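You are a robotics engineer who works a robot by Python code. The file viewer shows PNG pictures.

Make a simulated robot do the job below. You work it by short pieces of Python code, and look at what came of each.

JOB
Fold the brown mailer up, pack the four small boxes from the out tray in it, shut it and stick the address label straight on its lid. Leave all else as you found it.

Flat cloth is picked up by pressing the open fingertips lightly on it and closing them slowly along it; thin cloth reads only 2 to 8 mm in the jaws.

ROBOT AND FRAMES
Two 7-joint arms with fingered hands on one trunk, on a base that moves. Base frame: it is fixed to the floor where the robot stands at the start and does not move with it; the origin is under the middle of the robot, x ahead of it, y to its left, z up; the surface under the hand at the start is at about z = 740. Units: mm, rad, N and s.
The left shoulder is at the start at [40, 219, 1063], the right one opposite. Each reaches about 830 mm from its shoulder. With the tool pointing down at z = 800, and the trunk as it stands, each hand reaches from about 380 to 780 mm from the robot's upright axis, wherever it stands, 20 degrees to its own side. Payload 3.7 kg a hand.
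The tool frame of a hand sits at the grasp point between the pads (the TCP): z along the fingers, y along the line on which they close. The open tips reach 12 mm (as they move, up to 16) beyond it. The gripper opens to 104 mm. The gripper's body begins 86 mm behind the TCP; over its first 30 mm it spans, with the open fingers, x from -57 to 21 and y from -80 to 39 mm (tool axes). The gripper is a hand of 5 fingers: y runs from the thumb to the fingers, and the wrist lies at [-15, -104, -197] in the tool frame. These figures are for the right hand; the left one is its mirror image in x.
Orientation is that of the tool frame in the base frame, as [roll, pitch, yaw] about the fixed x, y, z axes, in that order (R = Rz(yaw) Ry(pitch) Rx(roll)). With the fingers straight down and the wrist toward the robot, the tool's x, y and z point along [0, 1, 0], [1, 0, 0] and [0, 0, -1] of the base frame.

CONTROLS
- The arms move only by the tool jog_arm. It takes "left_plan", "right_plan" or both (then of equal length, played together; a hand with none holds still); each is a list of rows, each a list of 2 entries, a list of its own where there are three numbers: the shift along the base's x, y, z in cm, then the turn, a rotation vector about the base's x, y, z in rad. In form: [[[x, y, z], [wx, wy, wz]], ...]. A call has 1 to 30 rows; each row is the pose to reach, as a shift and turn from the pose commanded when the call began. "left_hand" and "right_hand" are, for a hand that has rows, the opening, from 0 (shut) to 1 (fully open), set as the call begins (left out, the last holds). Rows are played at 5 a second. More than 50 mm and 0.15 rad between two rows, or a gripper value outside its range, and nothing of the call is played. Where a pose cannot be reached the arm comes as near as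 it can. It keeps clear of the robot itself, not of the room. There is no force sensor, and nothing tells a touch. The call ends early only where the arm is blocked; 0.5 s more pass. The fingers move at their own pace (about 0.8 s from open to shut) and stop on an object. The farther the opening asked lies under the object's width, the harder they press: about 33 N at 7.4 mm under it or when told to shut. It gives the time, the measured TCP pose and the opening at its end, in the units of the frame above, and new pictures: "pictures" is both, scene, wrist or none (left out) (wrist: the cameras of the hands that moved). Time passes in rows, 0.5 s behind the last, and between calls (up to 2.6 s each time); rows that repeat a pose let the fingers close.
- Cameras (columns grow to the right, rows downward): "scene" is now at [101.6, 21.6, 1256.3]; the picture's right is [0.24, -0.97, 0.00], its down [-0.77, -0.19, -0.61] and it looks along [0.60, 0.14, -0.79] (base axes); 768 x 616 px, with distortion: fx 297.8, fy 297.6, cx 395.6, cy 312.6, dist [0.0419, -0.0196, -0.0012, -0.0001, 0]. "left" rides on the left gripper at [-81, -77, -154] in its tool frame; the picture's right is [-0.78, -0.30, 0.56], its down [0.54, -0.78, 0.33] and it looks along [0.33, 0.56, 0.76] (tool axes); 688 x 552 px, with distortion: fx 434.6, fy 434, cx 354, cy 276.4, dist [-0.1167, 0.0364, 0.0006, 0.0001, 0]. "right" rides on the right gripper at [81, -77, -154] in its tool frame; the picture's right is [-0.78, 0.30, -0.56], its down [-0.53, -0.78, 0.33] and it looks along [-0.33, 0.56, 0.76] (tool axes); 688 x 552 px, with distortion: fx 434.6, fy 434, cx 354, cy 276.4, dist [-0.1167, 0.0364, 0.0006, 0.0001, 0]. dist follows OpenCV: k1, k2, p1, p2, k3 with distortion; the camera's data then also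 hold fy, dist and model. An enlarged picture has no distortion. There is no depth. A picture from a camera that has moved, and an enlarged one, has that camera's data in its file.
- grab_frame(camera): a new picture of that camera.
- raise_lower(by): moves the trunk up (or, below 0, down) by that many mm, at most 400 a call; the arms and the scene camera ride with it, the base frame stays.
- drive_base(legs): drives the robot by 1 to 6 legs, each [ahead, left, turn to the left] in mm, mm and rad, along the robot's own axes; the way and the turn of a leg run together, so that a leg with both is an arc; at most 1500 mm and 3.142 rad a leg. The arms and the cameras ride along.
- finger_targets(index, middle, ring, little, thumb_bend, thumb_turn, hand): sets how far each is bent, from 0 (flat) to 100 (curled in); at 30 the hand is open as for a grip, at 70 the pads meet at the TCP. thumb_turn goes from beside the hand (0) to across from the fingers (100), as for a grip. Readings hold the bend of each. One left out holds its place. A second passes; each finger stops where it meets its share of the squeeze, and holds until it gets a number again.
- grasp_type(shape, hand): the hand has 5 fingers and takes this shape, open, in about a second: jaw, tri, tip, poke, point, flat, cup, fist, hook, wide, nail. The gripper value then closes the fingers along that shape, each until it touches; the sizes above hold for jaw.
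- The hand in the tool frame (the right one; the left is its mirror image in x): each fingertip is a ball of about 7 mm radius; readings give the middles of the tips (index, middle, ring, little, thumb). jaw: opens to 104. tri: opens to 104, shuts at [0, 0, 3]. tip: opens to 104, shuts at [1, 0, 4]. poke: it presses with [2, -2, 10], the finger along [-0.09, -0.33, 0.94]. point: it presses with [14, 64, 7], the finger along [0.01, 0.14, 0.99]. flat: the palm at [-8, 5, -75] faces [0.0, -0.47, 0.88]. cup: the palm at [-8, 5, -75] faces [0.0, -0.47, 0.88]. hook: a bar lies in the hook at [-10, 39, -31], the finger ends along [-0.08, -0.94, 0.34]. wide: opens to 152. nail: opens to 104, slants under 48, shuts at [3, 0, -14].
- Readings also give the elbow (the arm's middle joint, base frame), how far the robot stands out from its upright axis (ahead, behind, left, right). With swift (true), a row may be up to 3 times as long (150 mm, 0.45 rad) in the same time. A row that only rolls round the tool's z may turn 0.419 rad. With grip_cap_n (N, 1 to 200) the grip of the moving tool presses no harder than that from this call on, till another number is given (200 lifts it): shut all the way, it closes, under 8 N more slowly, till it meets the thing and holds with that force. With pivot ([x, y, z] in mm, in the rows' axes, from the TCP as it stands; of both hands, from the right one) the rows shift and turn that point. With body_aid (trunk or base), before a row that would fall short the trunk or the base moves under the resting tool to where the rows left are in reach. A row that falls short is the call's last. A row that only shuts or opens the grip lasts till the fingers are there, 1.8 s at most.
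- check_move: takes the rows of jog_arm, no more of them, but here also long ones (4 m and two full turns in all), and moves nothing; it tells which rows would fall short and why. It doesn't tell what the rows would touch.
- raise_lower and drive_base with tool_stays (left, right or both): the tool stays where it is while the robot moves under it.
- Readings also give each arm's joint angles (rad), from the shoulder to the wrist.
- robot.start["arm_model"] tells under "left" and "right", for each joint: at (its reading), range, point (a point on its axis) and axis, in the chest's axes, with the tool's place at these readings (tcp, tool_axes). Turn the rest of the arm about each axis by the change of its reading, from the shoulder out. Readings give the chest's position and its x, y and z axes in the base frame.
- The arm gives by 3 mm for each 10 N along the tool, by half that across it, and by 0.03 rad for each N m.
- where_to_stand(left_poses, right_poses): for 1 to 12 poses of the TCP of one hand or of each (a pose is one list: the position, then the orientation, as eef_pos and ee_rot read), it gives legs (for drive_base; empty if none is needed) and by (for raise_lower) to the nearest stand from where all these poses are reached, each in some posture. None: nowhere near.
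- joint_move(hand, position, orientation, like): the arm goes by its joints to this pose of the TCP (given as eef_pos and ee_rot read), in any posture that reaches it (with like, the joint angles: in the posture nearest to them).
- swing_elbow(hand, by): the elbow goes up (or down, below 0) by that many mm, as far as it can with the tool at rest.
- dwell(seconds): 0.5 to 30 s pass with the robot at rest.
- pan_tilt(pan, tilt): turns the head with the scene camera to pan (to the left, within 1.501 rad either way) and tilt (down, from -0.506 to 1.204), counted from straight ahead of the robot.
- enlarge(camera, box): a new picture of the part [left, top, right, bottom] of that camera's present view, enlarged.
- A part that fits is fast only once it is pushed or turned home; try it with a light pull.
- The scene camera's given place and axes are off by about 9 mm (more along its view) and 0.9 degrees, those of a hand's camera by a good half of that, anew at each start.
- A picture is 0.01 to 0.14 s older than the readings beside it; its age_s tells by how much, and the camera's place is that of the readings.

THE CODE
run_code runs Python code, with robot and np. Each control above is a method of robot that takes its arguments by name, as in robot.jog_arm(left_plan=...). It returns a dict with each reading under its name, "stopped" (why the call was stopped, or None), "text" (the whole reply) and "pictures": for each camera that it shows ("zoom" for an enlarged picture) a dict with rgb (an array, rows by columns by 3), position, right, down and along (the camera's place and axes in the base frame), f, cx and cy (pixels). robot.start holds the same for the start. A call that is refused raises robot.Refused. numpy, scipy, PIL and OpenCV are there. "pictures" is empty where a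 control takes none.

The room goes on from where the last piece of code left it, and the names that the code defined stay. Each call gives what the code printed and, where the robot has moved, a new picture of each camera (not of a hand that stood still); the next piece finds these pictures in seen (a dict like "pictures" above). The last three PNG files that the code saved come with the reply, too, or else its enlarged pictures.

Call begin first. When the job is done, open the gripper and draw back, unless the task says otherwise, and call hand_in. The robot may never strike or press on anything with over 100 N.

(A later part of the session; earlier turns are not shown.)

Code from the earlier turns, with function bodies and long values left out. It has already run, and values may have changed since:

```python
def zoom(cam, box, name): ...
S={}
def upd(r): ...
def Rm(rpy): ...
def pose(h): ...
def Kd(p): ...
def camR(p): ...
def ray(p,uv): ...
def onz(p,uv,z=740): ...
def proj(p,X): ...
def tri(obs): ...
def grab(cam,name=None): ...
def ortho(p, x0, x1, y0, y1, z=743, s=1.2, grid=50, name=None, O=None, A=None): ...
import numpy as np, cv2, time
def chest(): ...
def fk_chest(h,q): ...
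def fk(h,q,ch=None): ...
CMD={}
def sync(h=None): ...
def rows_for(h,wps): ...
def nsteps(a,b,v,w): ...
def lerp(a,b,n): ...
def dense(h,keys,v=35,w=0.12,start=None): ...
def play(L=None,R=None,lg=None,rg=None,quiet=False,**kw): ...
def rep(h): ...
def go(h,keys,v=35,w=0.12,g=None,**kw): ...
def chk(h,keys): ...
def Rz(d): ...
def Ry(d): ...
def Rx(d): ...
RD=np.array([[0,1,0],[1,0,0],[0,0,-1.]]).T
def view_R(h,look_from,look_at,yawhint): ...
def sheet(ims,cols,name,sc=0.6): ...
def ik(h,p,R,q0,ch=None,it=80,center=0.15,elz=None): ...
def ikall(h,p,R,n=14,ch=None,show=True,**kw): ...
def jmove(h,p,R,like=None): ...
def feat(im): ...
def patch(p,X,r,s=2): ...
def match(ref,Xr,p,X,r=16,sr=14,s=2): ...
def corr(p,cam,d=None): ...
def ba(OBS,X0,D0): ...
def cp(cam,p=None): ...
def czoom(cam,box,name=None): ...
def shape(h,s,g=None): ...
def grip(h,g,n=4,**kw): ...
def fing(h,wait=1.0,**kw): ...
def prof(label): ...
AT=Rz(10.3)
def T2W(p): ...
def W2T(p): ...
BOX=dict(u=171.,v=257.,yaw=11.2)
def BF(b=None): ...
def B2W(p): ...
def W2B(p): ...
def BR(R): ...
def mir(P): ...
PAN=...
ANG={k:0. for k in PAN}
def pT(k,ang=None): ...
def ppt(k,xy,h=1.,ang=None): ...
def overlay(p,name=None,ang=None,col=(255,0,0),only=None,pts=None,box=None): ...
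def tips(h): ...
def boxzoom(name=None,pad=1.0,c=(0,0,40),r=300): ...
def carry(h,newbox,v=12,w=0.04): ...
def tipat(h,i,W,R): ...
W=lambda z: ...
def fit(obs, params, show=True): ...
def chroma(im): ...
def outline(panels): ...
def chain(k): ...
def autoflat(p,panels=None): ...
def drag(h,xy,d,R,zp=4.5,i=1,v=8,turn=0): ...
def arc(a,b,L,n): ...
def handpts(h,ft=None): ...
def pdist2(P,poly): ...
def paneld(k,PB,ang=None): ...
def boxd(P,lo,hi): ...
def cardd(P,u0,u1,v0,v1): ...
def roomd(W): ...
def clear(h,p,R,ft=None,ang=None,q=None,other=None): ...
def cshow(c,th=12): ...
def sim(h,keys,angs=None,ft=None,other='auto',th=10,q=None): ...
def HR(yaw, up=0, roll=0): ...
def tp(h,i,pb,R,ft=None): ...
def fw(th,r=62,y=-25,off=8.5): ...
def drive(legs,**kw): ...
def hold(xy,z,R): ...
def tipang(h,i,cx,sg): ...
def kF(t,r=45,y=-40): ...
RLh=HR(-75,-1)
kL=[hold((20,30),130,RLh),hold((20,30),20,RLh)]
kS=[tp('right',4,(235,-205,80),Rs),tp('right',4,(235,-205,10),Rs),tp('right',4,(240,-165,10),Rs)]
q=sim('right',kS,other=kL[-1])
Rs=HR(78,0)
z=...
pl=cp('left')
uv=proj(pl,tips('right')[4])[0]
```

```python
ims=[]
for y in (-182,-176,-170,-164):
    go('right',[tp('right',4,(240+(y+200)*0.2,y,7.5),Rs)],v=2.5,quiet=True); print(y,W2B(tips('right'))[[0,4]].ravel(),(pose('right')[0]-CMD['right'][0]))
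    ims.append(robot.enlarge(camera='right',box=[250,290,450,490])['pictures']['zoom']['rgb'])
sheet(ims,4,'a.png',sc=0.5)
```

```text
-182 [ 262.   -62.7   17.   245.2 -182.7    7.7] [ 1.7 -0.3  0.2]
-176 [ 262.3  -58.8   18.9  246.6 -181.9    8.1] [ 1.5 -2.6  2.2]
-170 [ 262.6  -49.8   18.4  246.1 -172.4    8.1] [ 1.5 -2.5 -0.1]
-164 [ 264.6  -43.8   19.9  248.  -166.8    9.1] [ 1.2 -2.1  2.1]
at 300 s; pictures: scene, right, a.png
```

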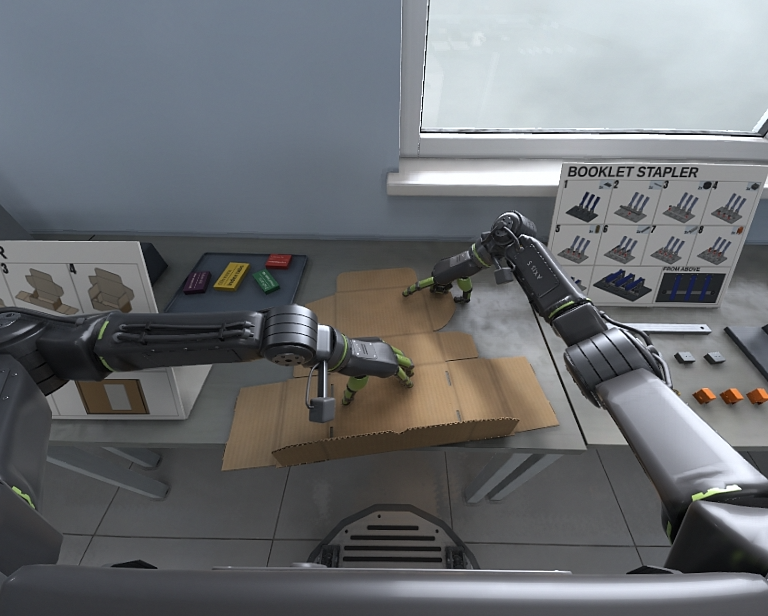

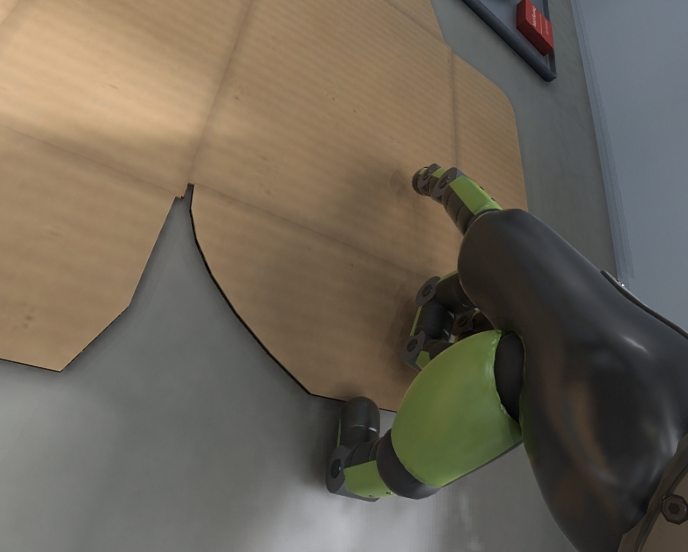

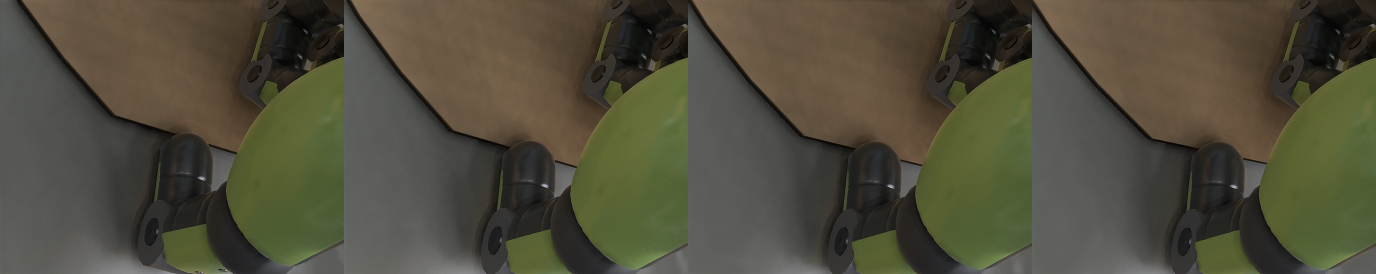

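```python
p,R=CMD['right']; go('right',[(p+BF()[1]@[-3,-15,3],R),(p+BF()[1]@[-60,-30,130],R)],v=20)
go('left',[hold((20,30),130,RLh)],v=25)
drive([[-180,0,0]])
BOX['yaw']=9
shape('right','flat'); upd(robot.dwell(seconds=1)); print(S['right_bend'],S['right_fingertips'])
go('left',[(B2W([-60,200,200]),HR(-50))])
z=boxzoom(c=(60,0,0),r=360); autoflat(z,[k for k in PAN if k not in('base','F','eFL','eFR')]); overlay(z,'a.png');
```

```text
right at [ 625.9 -185.4  863.1] err [ 0.8 -1.1  0.3] rot err deg [ 0.1  0.1 -0.1] w 105.4 elbow [ 426. -422.  922.]
left at [407.1 -36.4 868.9] err [ 1.8  2.  -1.1] rot err deg [-0.2 -0.1 -0.1] w 104.1 elbow [ 268.  334. 1043.]
drive None [-440.1  319.4] head 0.4
[0.0, 0.0, 1.0, 0.0, 70.0, 0.0] [[10.7, 96.5, -25.0], [-10.8, 103.6, -16.5], [-33.3, 97.3, -23.3], [-54.8, 75.7, -36.1], [39.2, 55.9, -46.7]]
left at [270.5  96.5 941.2] err [-0.6  0.2  1.2] rot err deg [-0.2  0.3  0.1] w 104.1 elbow [ -20.  359. 1066.]
box [ 66.9 318.9   8.3] score 0.50
at 313 s; pictures: scene, right, left, a.png
```

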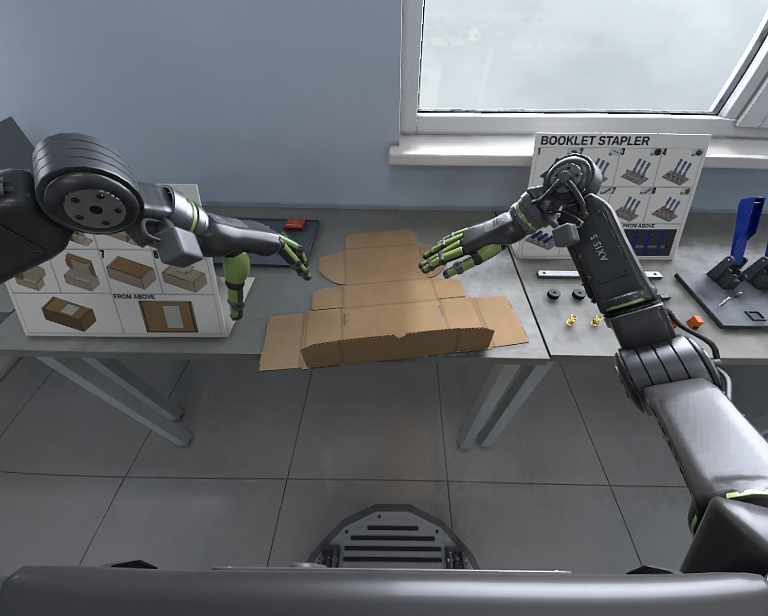

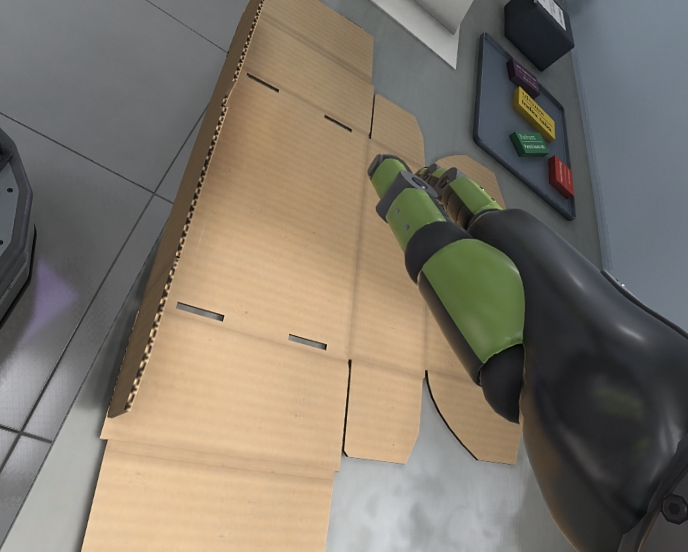

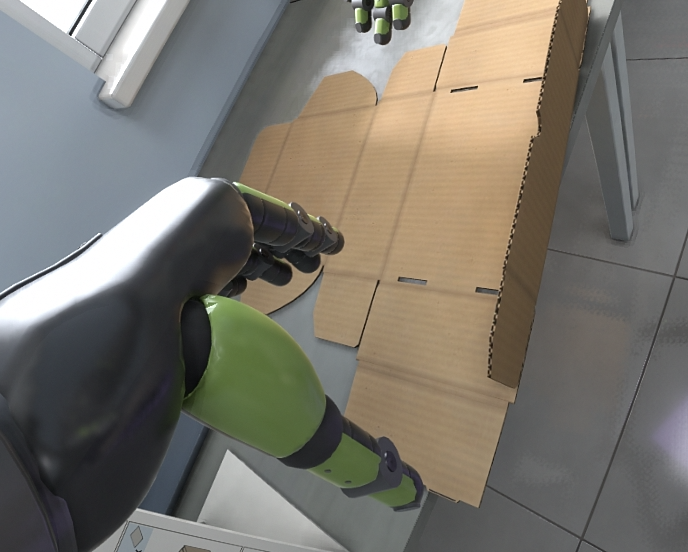

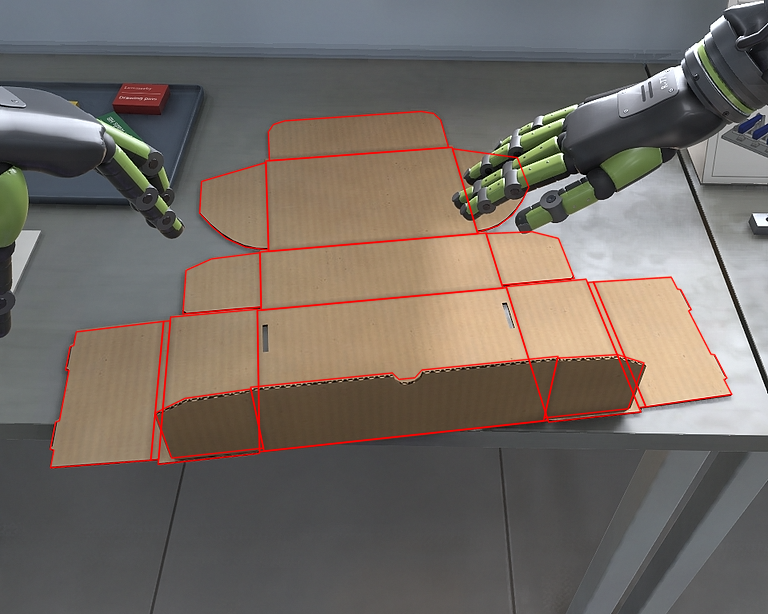

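```python
p,R=CMD['right']; go('right',[(p+AT@[-30,-60,40],R)],quiet=True)
Rp=HR(0,-4,-25)
print(Rp[:,2]@BF()[1])
kP=[(B2W([-72,25,150]),Rp),(B2W([-72,0,58]),Rp)]
def moved(k,newbox):
    O0,A0=BF(); O1,A1=BF(newbox); return (O1+A1@(A0.T@(k[0]-O0)),A1@A0.T@k[1])
nb=dict(u=5,v=325,yaw=0)
sim('left',kP+[moved(kP[-1],nb)]); print(chk('left',kP+[moved(kP[-1],nb)]))
```

```text
[-0.1 -0.4 -0.9]
0 e0 m0.31 
1 e0 m0.40 
2 e0 m0.19 F:-9(middle)
every row is in reach
left fingertips at the last pose, as now bent (base frame): [[316.0, -89.0, 795.0], [313.0, -74.0, 787.0], [311.0, -57.0, 783.0], [305.0, -37.0, 794.0], [198.0, -101.0, 801.0]]
at 314 s; pictures: scene, right
```

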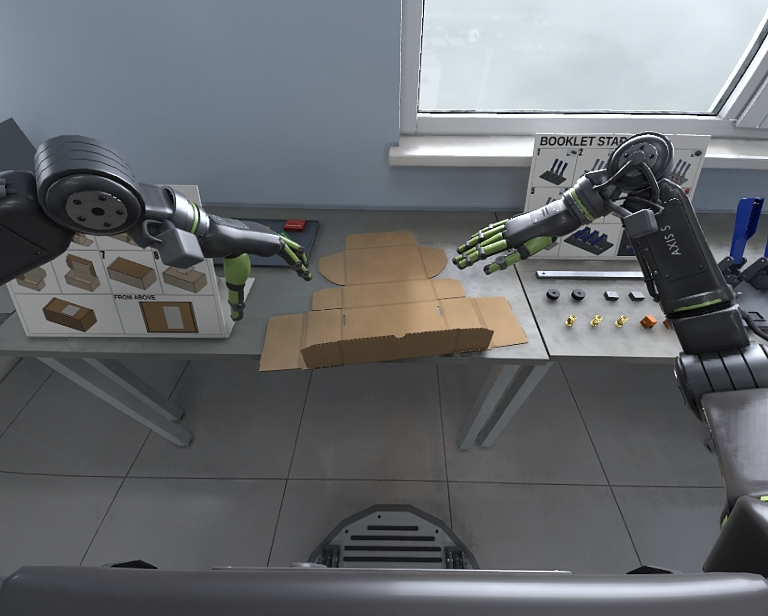

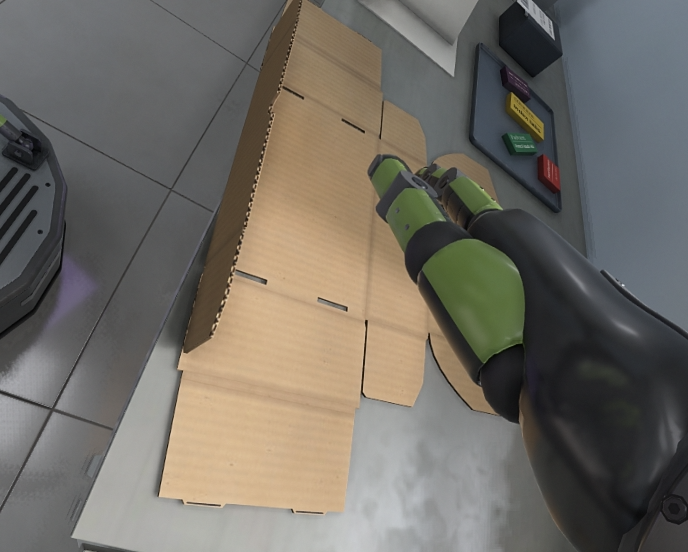

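```python
Rp=HR(0,-4,-15)
kP=[(B2W([-70,-15,140]),Rp),(B2W([-72,-35,62]),Rp)]
go('left',kP,grip_cap_n=8)
fing('left',wait=0.5,index=60,middle=60,thumb_bend=60); print(S['left_bend'],W2B(tips('left')))
fing('left',wait=1,index=72,middle=72,thumb_bend=72); print(S['left_bend'],W2B(tips('left')),S['left_grip_width']); rep('left')
z=boxzoom(c=(60,0,0),r=360); overlay(z,'a.png');
```

```text
left at [ 332.5 -127.7  803.9] err [-0.1  2.   1.9] rot err deg [-0.   0.3  0.3] w 104.1 elbow [ 169.  194. 1001.]
[49.0, 49.0, 30.0, 31.0, 60.0, 98.0] [[-40.9 -41.6  57. ]
 [-38.9 -24.5  53.4]
 [-11.7  -7.   51.8]
 [-14.8  11.6  65.5]
 [-98.4 -37.2  61.6]]
[67.0, 69.0, 30.0, 31.0, 71.0, 100.0] [[-62.3 -41.6  61.3]
 [-62.2 -23.8  57.3]
 [-11.7  -7.   51.7]
 [-14.8  11.6  65.4]
 [-76.2 -38.1  63.2]] 0.4
left at [ 332.3 -127.9  803.8] err [-0.3  1.8  1.8] rot err deg [-0.1  0.2  0.1] w 0.4 elbow [ 169.  194. 1001.]
at 321 s; pictures: scene, left, a.png
```

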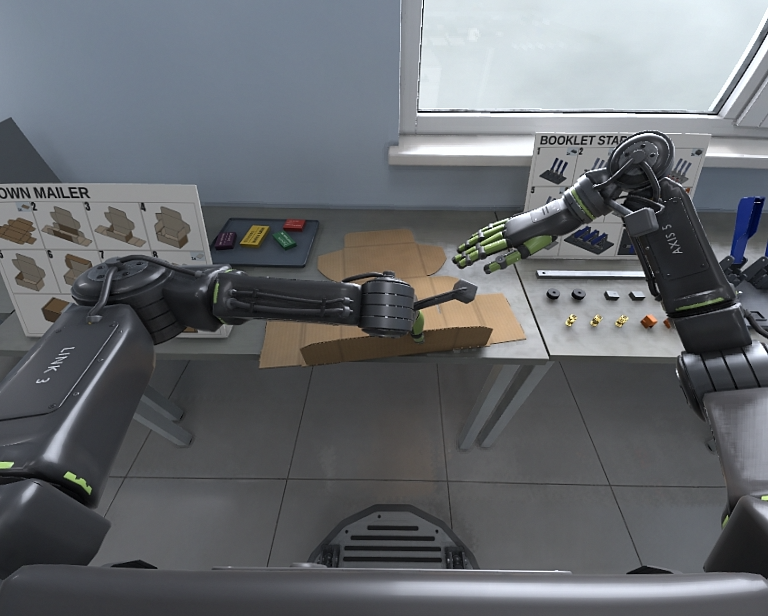

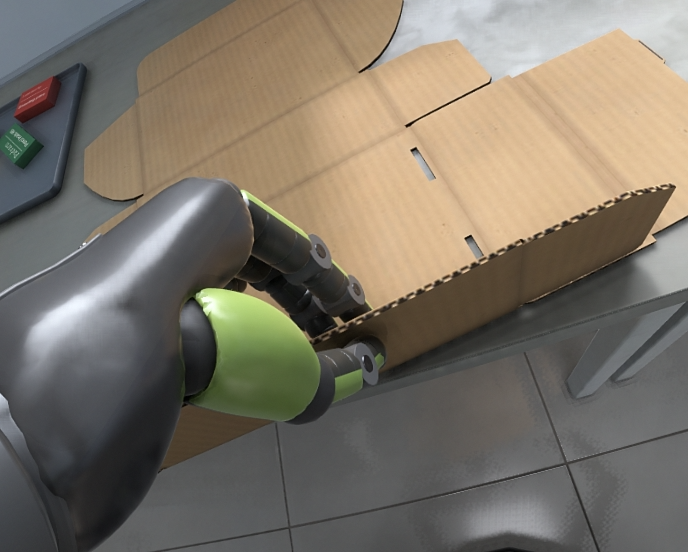

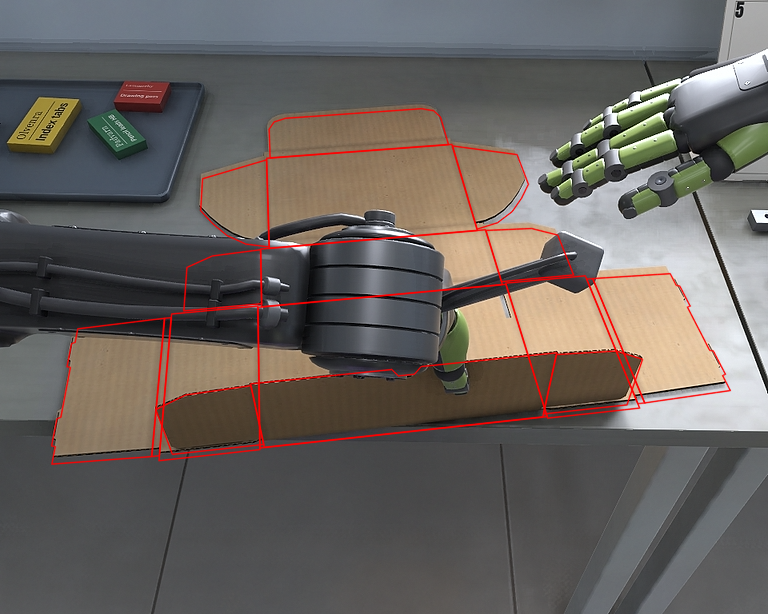

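```python
FL=[k for k in PAN if k not in('base','F','eFL','eFR')]
autoflat(z,FL)
carry('left',dict(u=8,v=325,yaw=0),v=8,w=0.03)
z=boxzoom(c=(60,0,0),r=360); autoflat(z,FL); overlay(z,'a.png'); print(S['left_bend'])
```

```text
box [ 74.4 320.6   8.6] score 0.42
left at [ 257.8 -126.9  803.2] err [-0.5  0.   1.2] rot err deg [-0.1 -0.2  0.3] w 0.1 elbow [ 154.  218. 1001.]
box [  3.4 332.3   6.2] score 0.49
[66.0, 70.0, 30.0, 31.0, 73.0, 100.0]
at 323 s; pictures: scene, left, a.png
```

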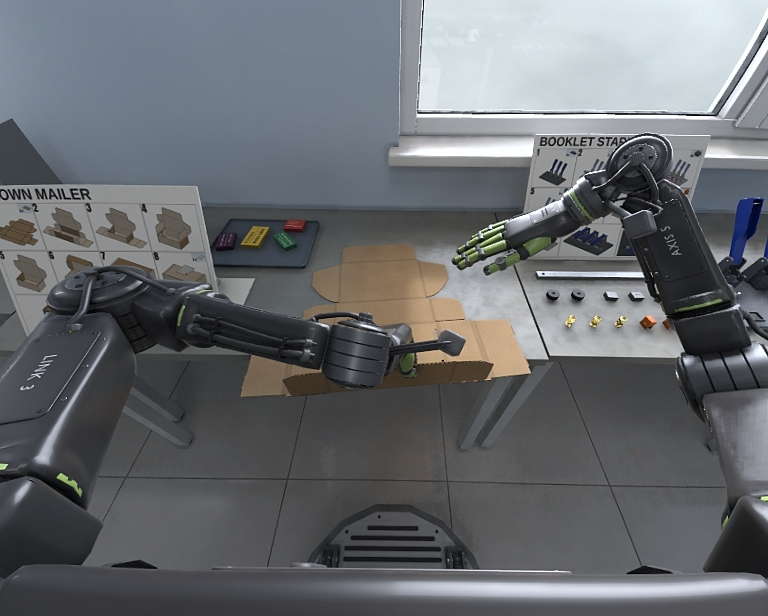

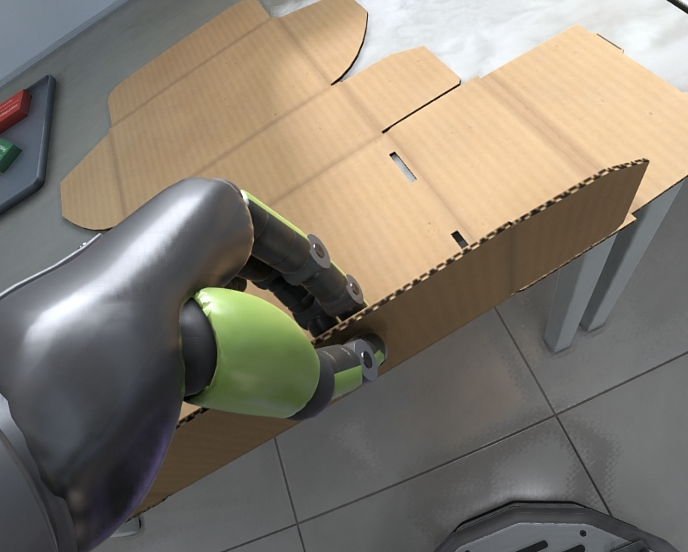

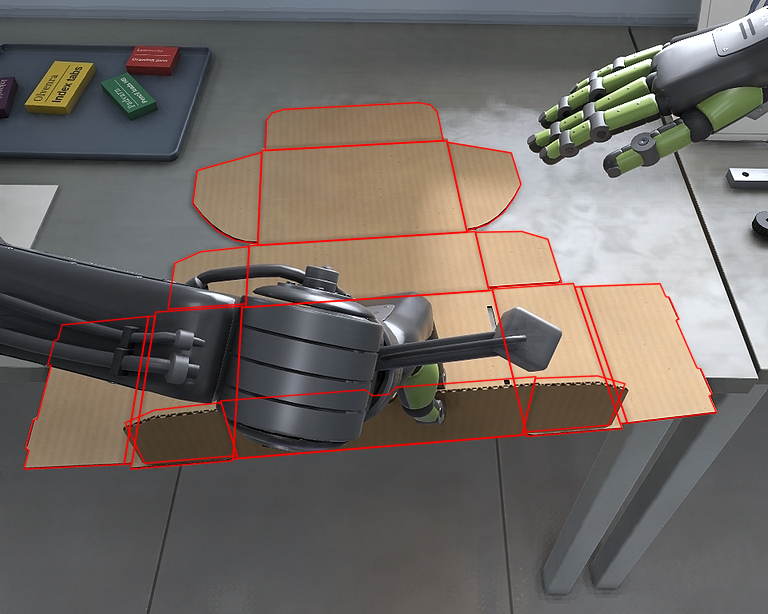

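```python
def BF(b=None):
    b=b or BOX
    Rt=Ry(-b.get('tilt',0))
    return T2W(Rt@np.array([b['u'],b['v'],b.get('z',0)])), AT@Rt@Rz(b['yaw'])@Ry(b.get('pitch',0))@Rx(b.get('roll',0))
ANG['F']=90
flat0=dict(BOX)
Rr=HR(72,22)
kW=[tp('right',1,(225,-225,70),Rr),tp('right',1,(225,-225,16),Rr)]
kI=[tp('right',1,(250,-150,16),Rr),tp('right',1,(262,-100,16),Rr)]
sim('right',kW); print(chk('right',kW+kI))
pL,RL=CMD['left']
def tiltL(t,hand=0.4): return (T2W(Ry(-t)@W2T(pL)),AT@Ry(-t*hand)@AT.T@RL)
print(chk('left',[tiltL(24)]))
BOX['tilt']=24; ANG.update(B=-8,lid=-3)
sim('right',kW+kI,other=tiltL(24),th=20)
BOX['tilt']=0; ANG.update(B=0,lid=0)
```

```text
0 e52 m0.32 
1 e67 m0.32 parts:1(wrist) table:8(middle)
right hand would fall short: row 1, 2, 3, 4 (row 1: the arm is stretched; short by 53.0 mm and 0.087 rad; no clear posture reaches the last pose from here; it does with the base 100.0 mm ahead and 0.0 to the left and the trunk moved by -150.0; with body_aid the robot looks for a place from which the rows are in reach)
right fingertips at the last pose, as now bent (base frame): [[582.0, -103.0, 761.0], [605.0, -92.0, 756.0], [626.0, -103.0, 759.0], [648.0, -128.0, 763.0], [552.0, -148.0, 766.0]]
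every row is in reach
left fingertips at the last pose, as now bent (base frame): [[252.0, -135.0, 766.0], [247.0, -120.0, 764.0], [295.0, -94.0, 767.0], [286.0, -76.0, 780.0], [236.0, -136.0, 767.0]]
0 e52 m0.32 
1 e67 m0.32 parts:1(wrist) table:8(middle)
2 e61 m0.32 table:8(middle) parts:26(wrist)
3 e59 m0.32 table:8(middle) parts:37(wrist)
at 323 s; pictures: scene
```

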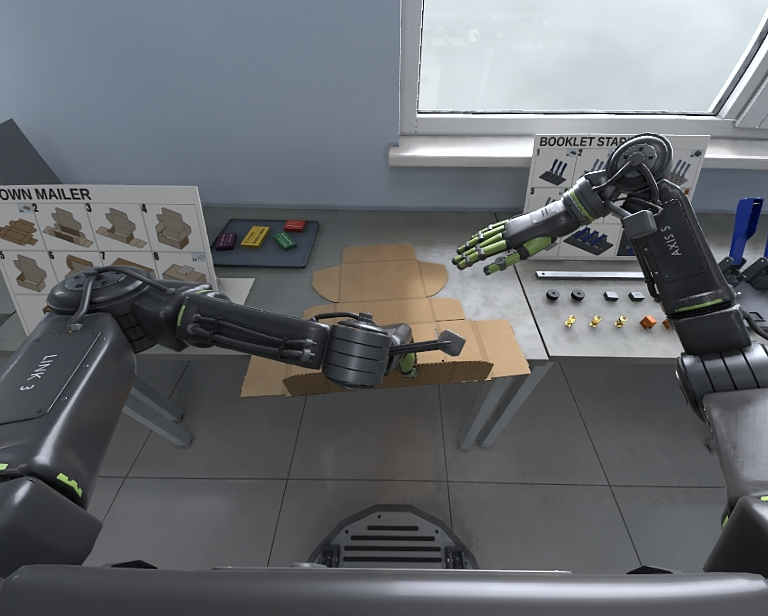

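```python
go('left',[tiltL(t) for t in (6,12,18,24)],v=4,w=0.03); print(S['left_bend'])
BOX['tilt']=22; ANG.update(B=-8,lid=-3)
z=boxzoom(c=(60,0,0),r=360); pr=cp('right'); overlay(z,'a.png'); overlay(pr,'b.png');
```

```text
left at [ 239.7 -129.3  770. ] err [0.1 1.  2.6] rot err deg [-0.  -0.1  0.1] w 0.2 elbow [156. 203. 970.]
[67.0, 70.0, 30.0, 31.0, 73.0, 100.0]
at 326 s; pictures: scene, left, a.png, b.png
```

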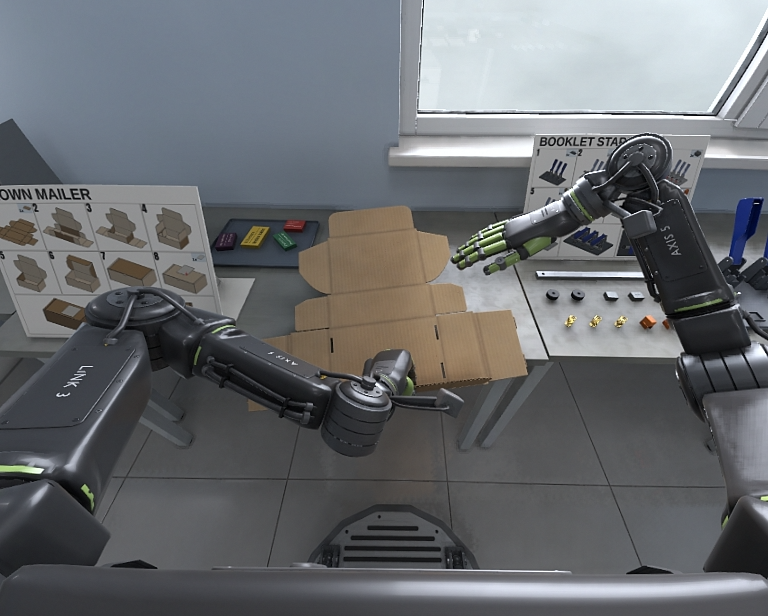

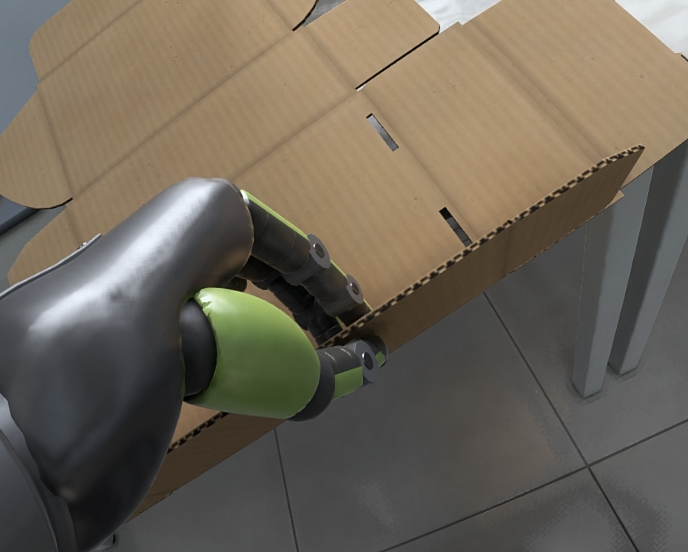

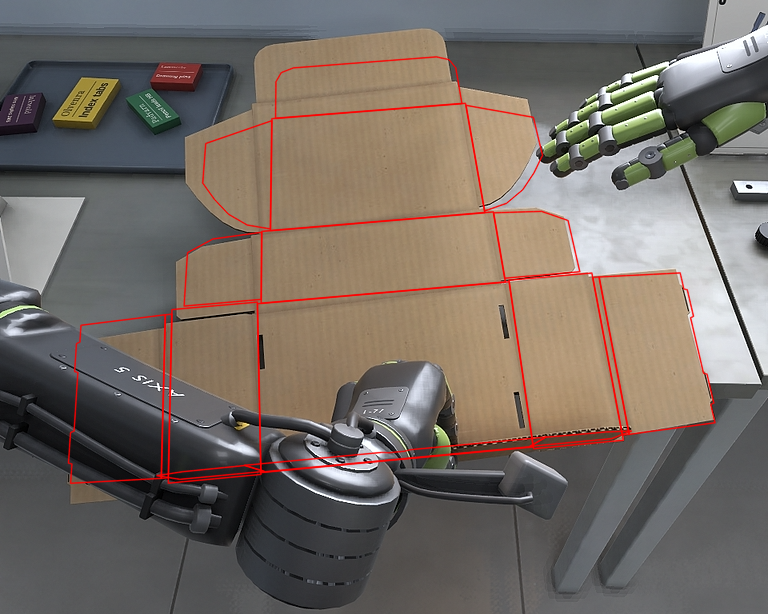

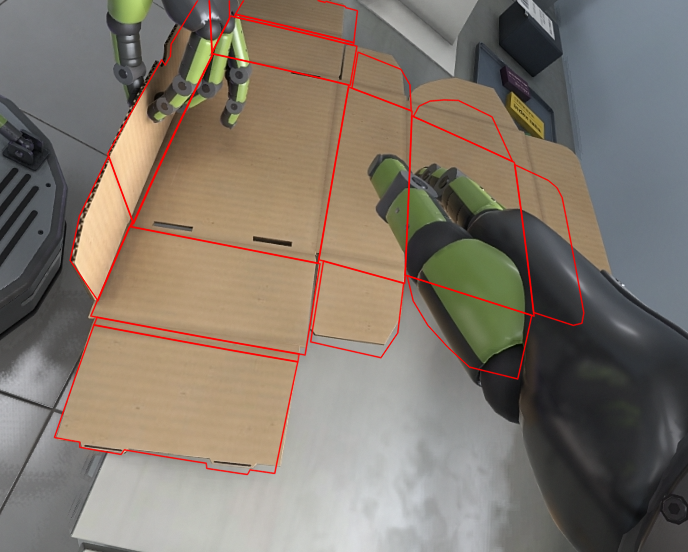

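```python
fit([(z,'base',(40.5,-111.5),(504,321)),(z,'base',(-40.5,-111.5),(519,410)),(z,'base',(40.5,111.5),(262,351)),(z,'lid',(301,106),(254,103)),(z,'lid',(301,-106),(449,81)),(z,'dR',(273,-176),(527,99)),(z,'dL',(273,176),(186,136)),
 (z,'IR',(70,-280),(681,272)),(z,'IR',(-70,-280),(714,421)),(z,'IL',(-70,280),(71,503)),(pr,'base',(40.5,-111.5),(272,241)),(pr,'base',(-40.5,-111.5),(173,226))],['u','v','yaw','tilt','B'])
for k,xy in (('dR',(220,-176)),('dR',(273,-176)),('lid',(200,-106)),('lid',(290,-106)),('eBR',(137,-186)),('IR',(70,-280))): print(k,xy,W2T(B2W(ppt(k,xy)))[0])
def TR(yaw,up=0,roll=0): return AT@Rz(yaw)@Rx(roll)@Ry(-up)@RD
def tt(h,i,pt,R,ft=None):
    f=np.array((S[h+'_fingertips'] if ft is None else ft)[i]); return (T2W(pt)-R@f,R)
for yw,up in ((55,20),(60,15)):
    Rr=TR(yw,up)
    kW=[tt('right',1,(200,90,120),Rr),tt('right',1,(200,95,30),Rr),tt('right',1,(235,160,30),Rr),tt('right',1,(270,235,32),Rr)]
    sim('right',kW,th=25); print(chk('right',kW))
```

```text
{'u': -4.1, 'v': 333.7, 'yaw': 7.9, 'tilt': 24.2, 'B': -0.6} res [1.2 0.9 0.9 1.7 8.3 1.8 1.  5.  0.7 0.6 1.1 1.2]
dR (220, -176) [218.7 189.8  93.9]
dR (273, -176) [267.8 197.1 112.3]
lid (200, -106) [191.3 256.3  83. ]
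lid (290, -106) [274.8 268.7 114.3]
eBR (137, -186) [143.3 168.4  64.7]
IR (70, -280) [94.3 66.1 43.4]
0 e0 m0.88 
1 e0 m1.09 IR:12(thumb) parts:18(wrist) table:22(middle)
2 e0 m1.03 table:22(middle) parts:31(wrist)
3 e0 m0.91 eBR:23(thumb) table:24(middle)
every row is in reach
right fingertips at the last pose, as now bent (base frame): [[579.0, -120.0, 773.0], [604.0, -119.0, 770.0], [620.0, -137.0, 771.0], [630.0, -168.0, 776.0], [534.0, -149.0, 780.0]]
0 e0 m0.87 
1 e0 m0.99 IR:17(thumb) table:22(middle) parts:27(thumb)
2 e0 m0.91 table:22(middle)
3 e0 m0.76 dR:22(index) table:24(middle)
every row is in reach
right fingertips at the last pose, as now bent (base frame): [[580.0, -122.0, 774.0], [604.0, -119.0, 770.0], [622.0, -135.0, 772.0], [634.0, -165.0, 779.0], [537.0, -154.0, 785.0]]
at 326 s; pictures: scene
```

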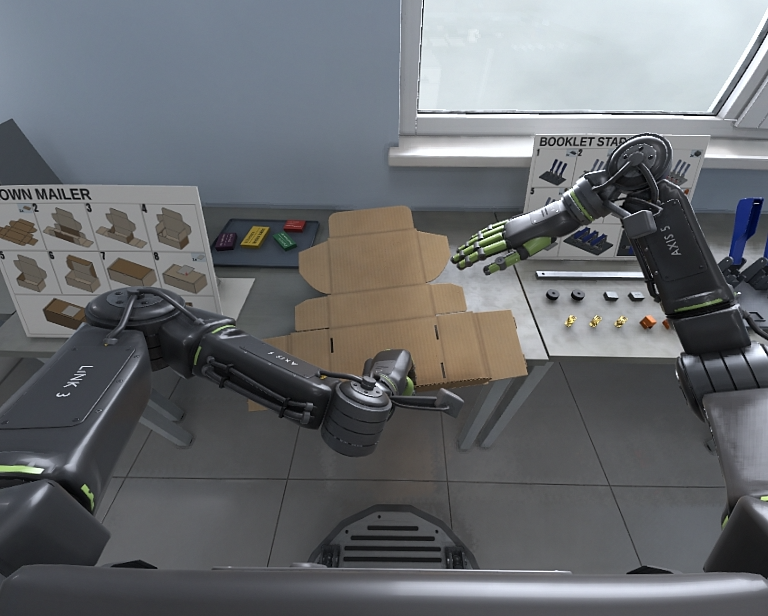

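```python
ANG['lid']=0
Rr=TR(62,30)
kW=[tt('right',1,(205,100,140),Rr),tt('right',1,(205,110,62),Rr),tt('right',1,(235,190,60),Rr),tt('right',1,(275,290,62),Rr)]
sim('right',kW,th=25); print(chk('right',kW))
```

```text
0 e0 m0.87 
1 e0 m0.84 parts:16(wrist) IR:21(thumb)
2 e0 m0.84 eBR:12(thumb) dR:22(index) parts:28(wrist)
3 e0 m0.63 dR:4(palm) lid:19(thumb) IR:22(cam) eBR:23(thumb)
every row is in reach
right fingertips at the last pose, as now bent (base frame): [[575.0, -68.0, 801.0], [599.0, -63.0, 801.0], [617.0, -79.0, 800.0], [631.0, -110.0, 800.0], [533.0, -102.0, 800.0]]
at 326 s; pictures: scene
```

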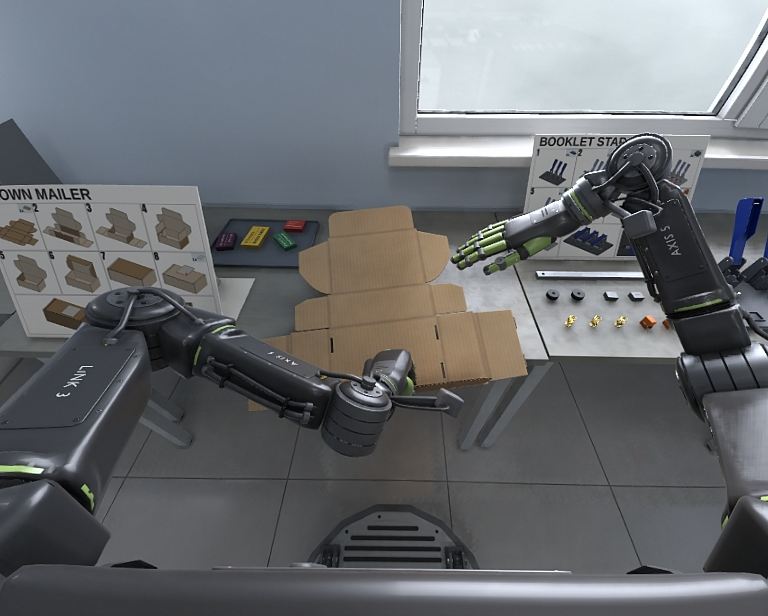

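```python
go('right',kW,v=20)
Rr=TR(70,36)
kU=[tt('right',1,(275,290,88),Rr)]
sim('right',kU,th=25)
go('right',kU,v=8)
pb=W2B(CMD['left'][0]); print(pb)
nb=dict(u=30,v=335,yaw=6,tilt=0,pitch=-16,z=22)
O1,A1=BF(nb); print(W2T(O1+A1@pb))
k1=(O1+A1@pb+[0,0,2],AT@Ry(-5)@AT.T@RL)
nb2=dict(nb,u=60); O2,A2=BF(nb2); k2=(O2+A2@pb,k1[1])
go('left',[k1,k2],v=6,w=0.03)
BOX.update(nb2)
z=boxzoom(c=(60,0,0),r=360); overlay(z,'a.png');
```

```text
right at [ 562.6 -137.7  730.5] err [-0.8  1.5 -1.4] rot err deg [-0.1  0.  -0.1] w 96.0 elbow [ 235. -390.  882.]
0 e13 m0.03 dR:-3(palm) lid:3(thumb) IR:20(cam)
right at [ 571.5 -136.2  743.9] err [-3.9 -0.4 -5.8] rot err deg [-1.6  0.6 -2.4] w 96.0 elbow [ 270. -349.  957.]
[-73.  -34.1  62.2]
[-53.3 291.9  61.7]
left at [ 304.5 -113.6  801.5] err [-1.2  2.6 -0.2] rot err deg [ 0.2  0.2 -0. ] w 1.9 elbow [ 150.  225. 1010.]
at 337 s; pictures: scene, right, left, a.png
```

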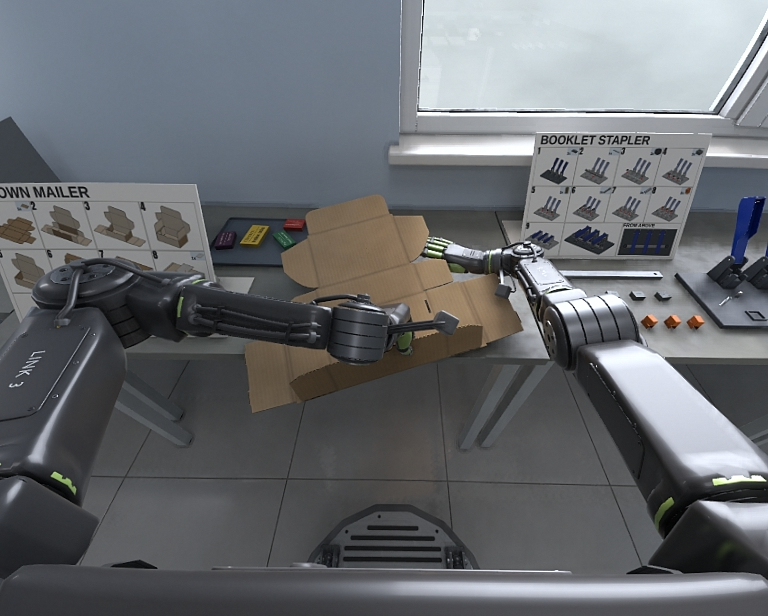

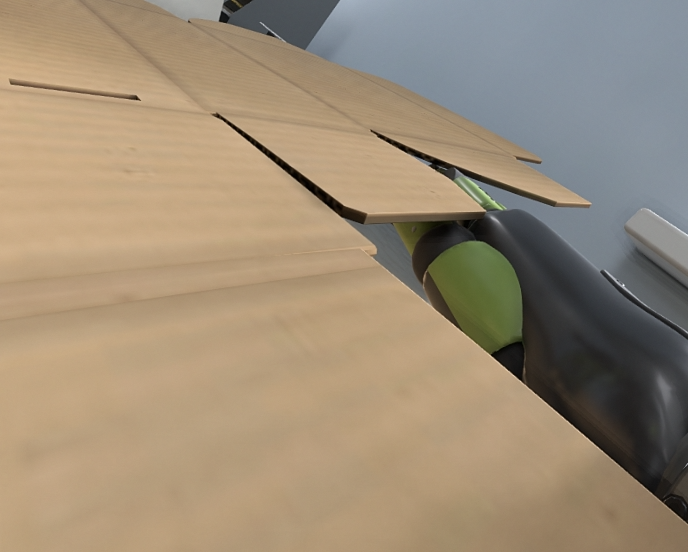

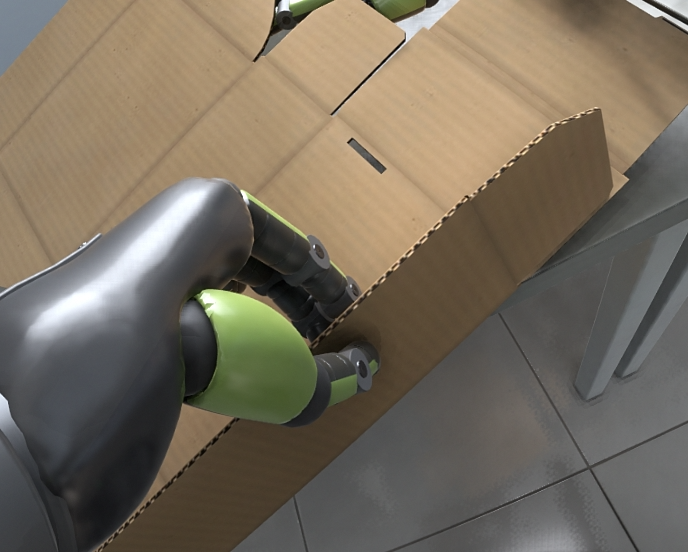

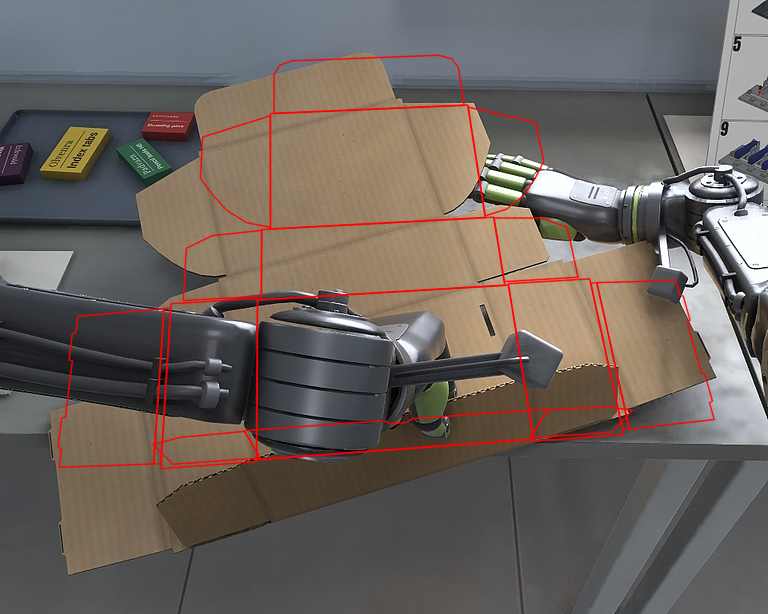

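```python
pl=cp('left'); pr=cp('right')
BOX.update(yaw=24,roll=0)
fit([(z,'base',(40.5,-111.5),(487,320)),(z,'lid',(301,106),(201,157)),(z,'lid',(301,-106),(402,99)),(z,'dR',(273,-176),(476,104)),(z,'dL',(273,176),(137,195)),
 (z,'IR',(-70,-280),(714,378)),(z,'IL',(-70,280),(67,574)),(z,'IL',(70,280),(52,410)),(z,'eBR',(137,-186),(528,207)),(pl,'base',(40.5,-111.5),(367,156)),(pr,'base',(40.5,-111.5),(74,89)),(pr,'eBR',(137,-186),(487,211)),(pr,'dR',(273,-176),(591,203))],['u','v','yaw','z','pitch','roll','B','dR'])
print(W2B(tips('right'))); print(S['right_joint angles'],S['left_joint angles']); print(W2B(tips('left')))
print(W2T(B2W([[-76,118,0],[76,118,0],[-76,-118,0],[76,-118,0],[70,280,0],[-70,280,0]])))
overlay(z,'a.png'); rep('right')
```

```text
{'u': 30.7, 'v': 342.6, 'yaw': 18.5, 'z': 16.8, 'pitch': -19.6, 'roll': -8.9, 'B': -2.0, 'dR': -0.7} res [0.4 3.6 1.3 2.5 0.7 1.5 6.9 4.  1.8 3.  2.4 2.8 3.3]
[[ 197.5 -117.1  -22. ]
 [ 221.9 -122.8  -30. ]
 [ 230.4 -142.1  -39. ]
 [ 230.7 -174.8  -45.8]
 [ 149.1 -134.5  -10. ]]
[1.189, 0.119, -0.276, 0.087, -1.506, 1.215, 1.379] [1.415, 0.438, -1.658, 2.138, 0.667, -1.395, 1.848]
[[-41.7 -47.   54.2]
 [-41.9 -28.6  54.6]
 [ 11.8 -28.2  32.3]
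 [ 18.2 -11.4  47.1]
 [-54.5 -36.7  59.9]]
[[ -68.4  432.3  -25.8]
 [  67.4  477.8   25.1]
 [  -6.   207.3    8.5]
 [ 129.8  252.8   59.4]
 [  19.2  630.4   -0.4]
 [-105.9  588.6  -47.4]]
right at [ 569.  -137.2  745.4] err [-6.4 -1.4 -4.3] rot err deg [-1.7  1.2 -1.7] w 96.0 elbow [ 271. -352.  956.]
at 337 s; pictures: a.png
```

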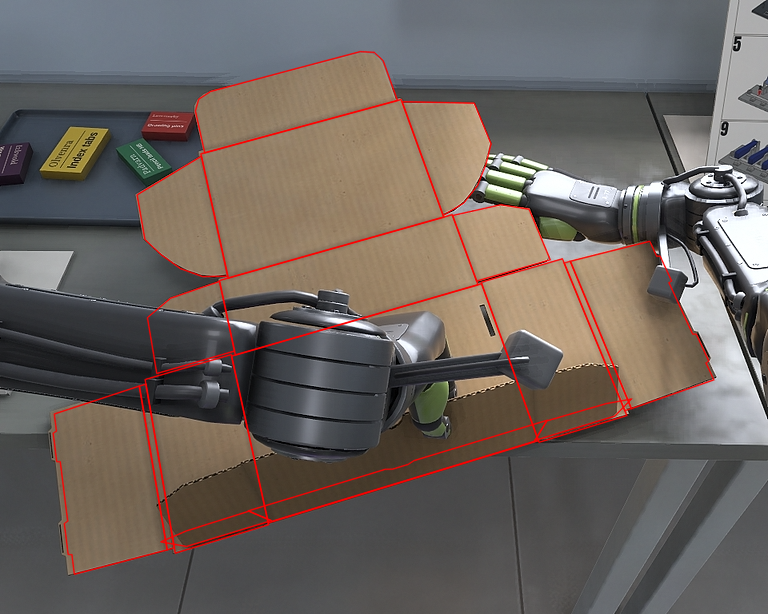

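```python
p,R=CMD['left']; go('left',[(p+AT@[-27,-6,0],R)],v=4)
z=boxzoom(c=(60,0,0),r=360); pr=cp('right'); ANG['F']=95; overlay(z,'a.png'); rep('right')
```

```text
left at [ 280.1 -127.2  803.6] err [-0.1 -0.3  1.9] rot err deg [-0.  -0.1 -0.1] w 2.1 elbow [ 158.  213. 1002.]
right at [ 572.2 -136.1  743.2] err [-3.2 -0.3 -6.5] rot err deg [-1.8  0.7 -2.4] w 0.0 elbow [ 270. -349.  956.]
at 339 s; pictures: scene, right, left, a.png
```

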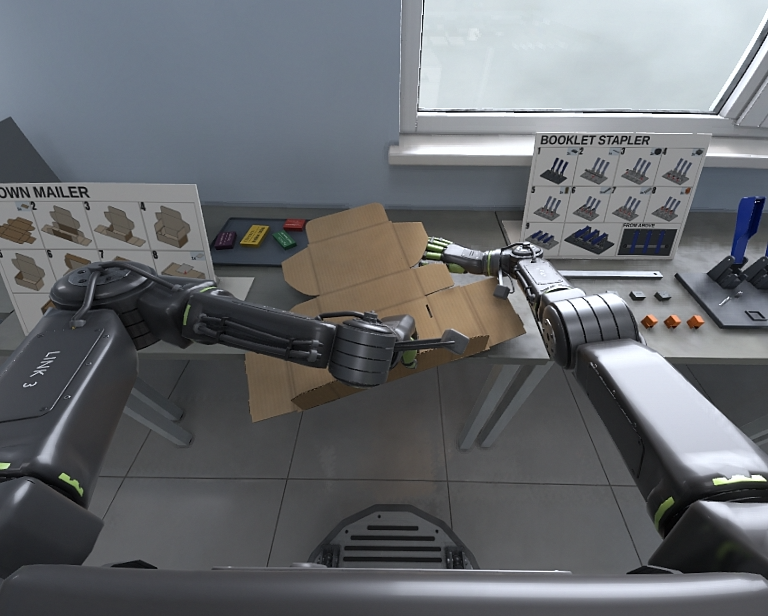

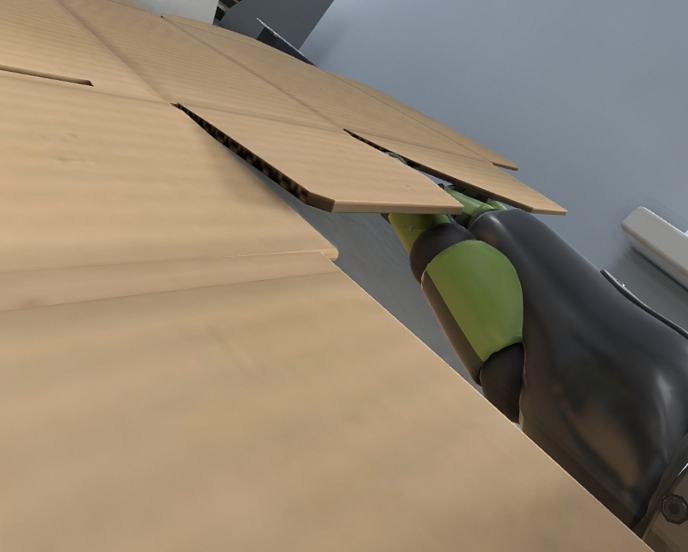

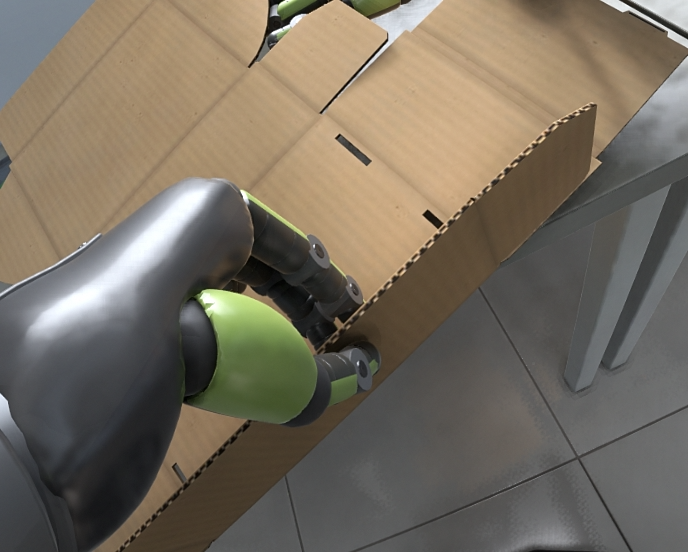

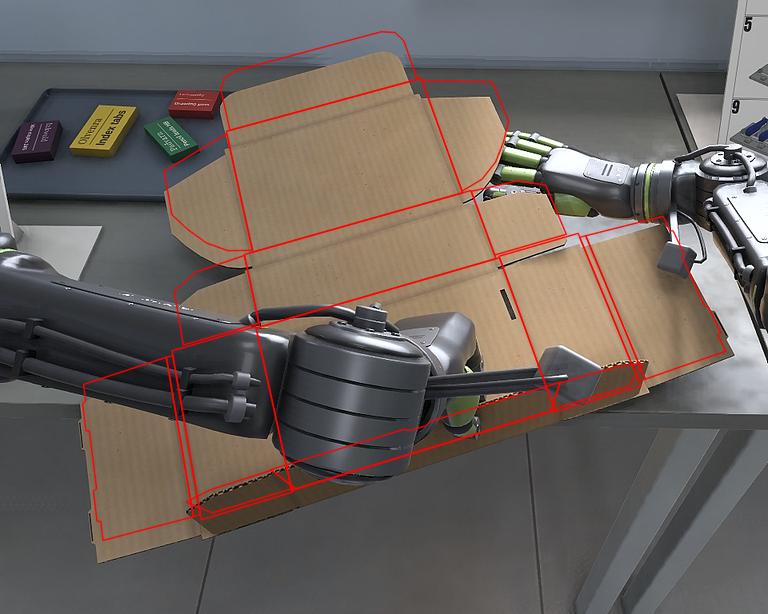

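```python
p,R=CMD['left']; go('left',[(p+AT@[-14,0,-24],AT@Ry(-4)@AT.T@R)],v=4)
sync('right'); pr_,Rr_=CMD['right']
go('right',[(pr_+AT@[5,-5,-12],Rr_)],v=5)
z=boxzoom(c=(60,0,0),r=360,name='a.png')
```

```text
left at [ 265.6 -128.7  779. ] err [-0.8  0.7  1.3] rot err deg [ 0.1 -0.2  0.1] w 2.5 elbow [157. 208. 981.]
right at [ 571.4 -136.4  742. ] err [-6.3  3.7 10.4] rot err deg [0. 0. 0.] w 0.0 elbow [ 271. -350.  957.]
at 342 s; pictures: scene, left, a.png
```

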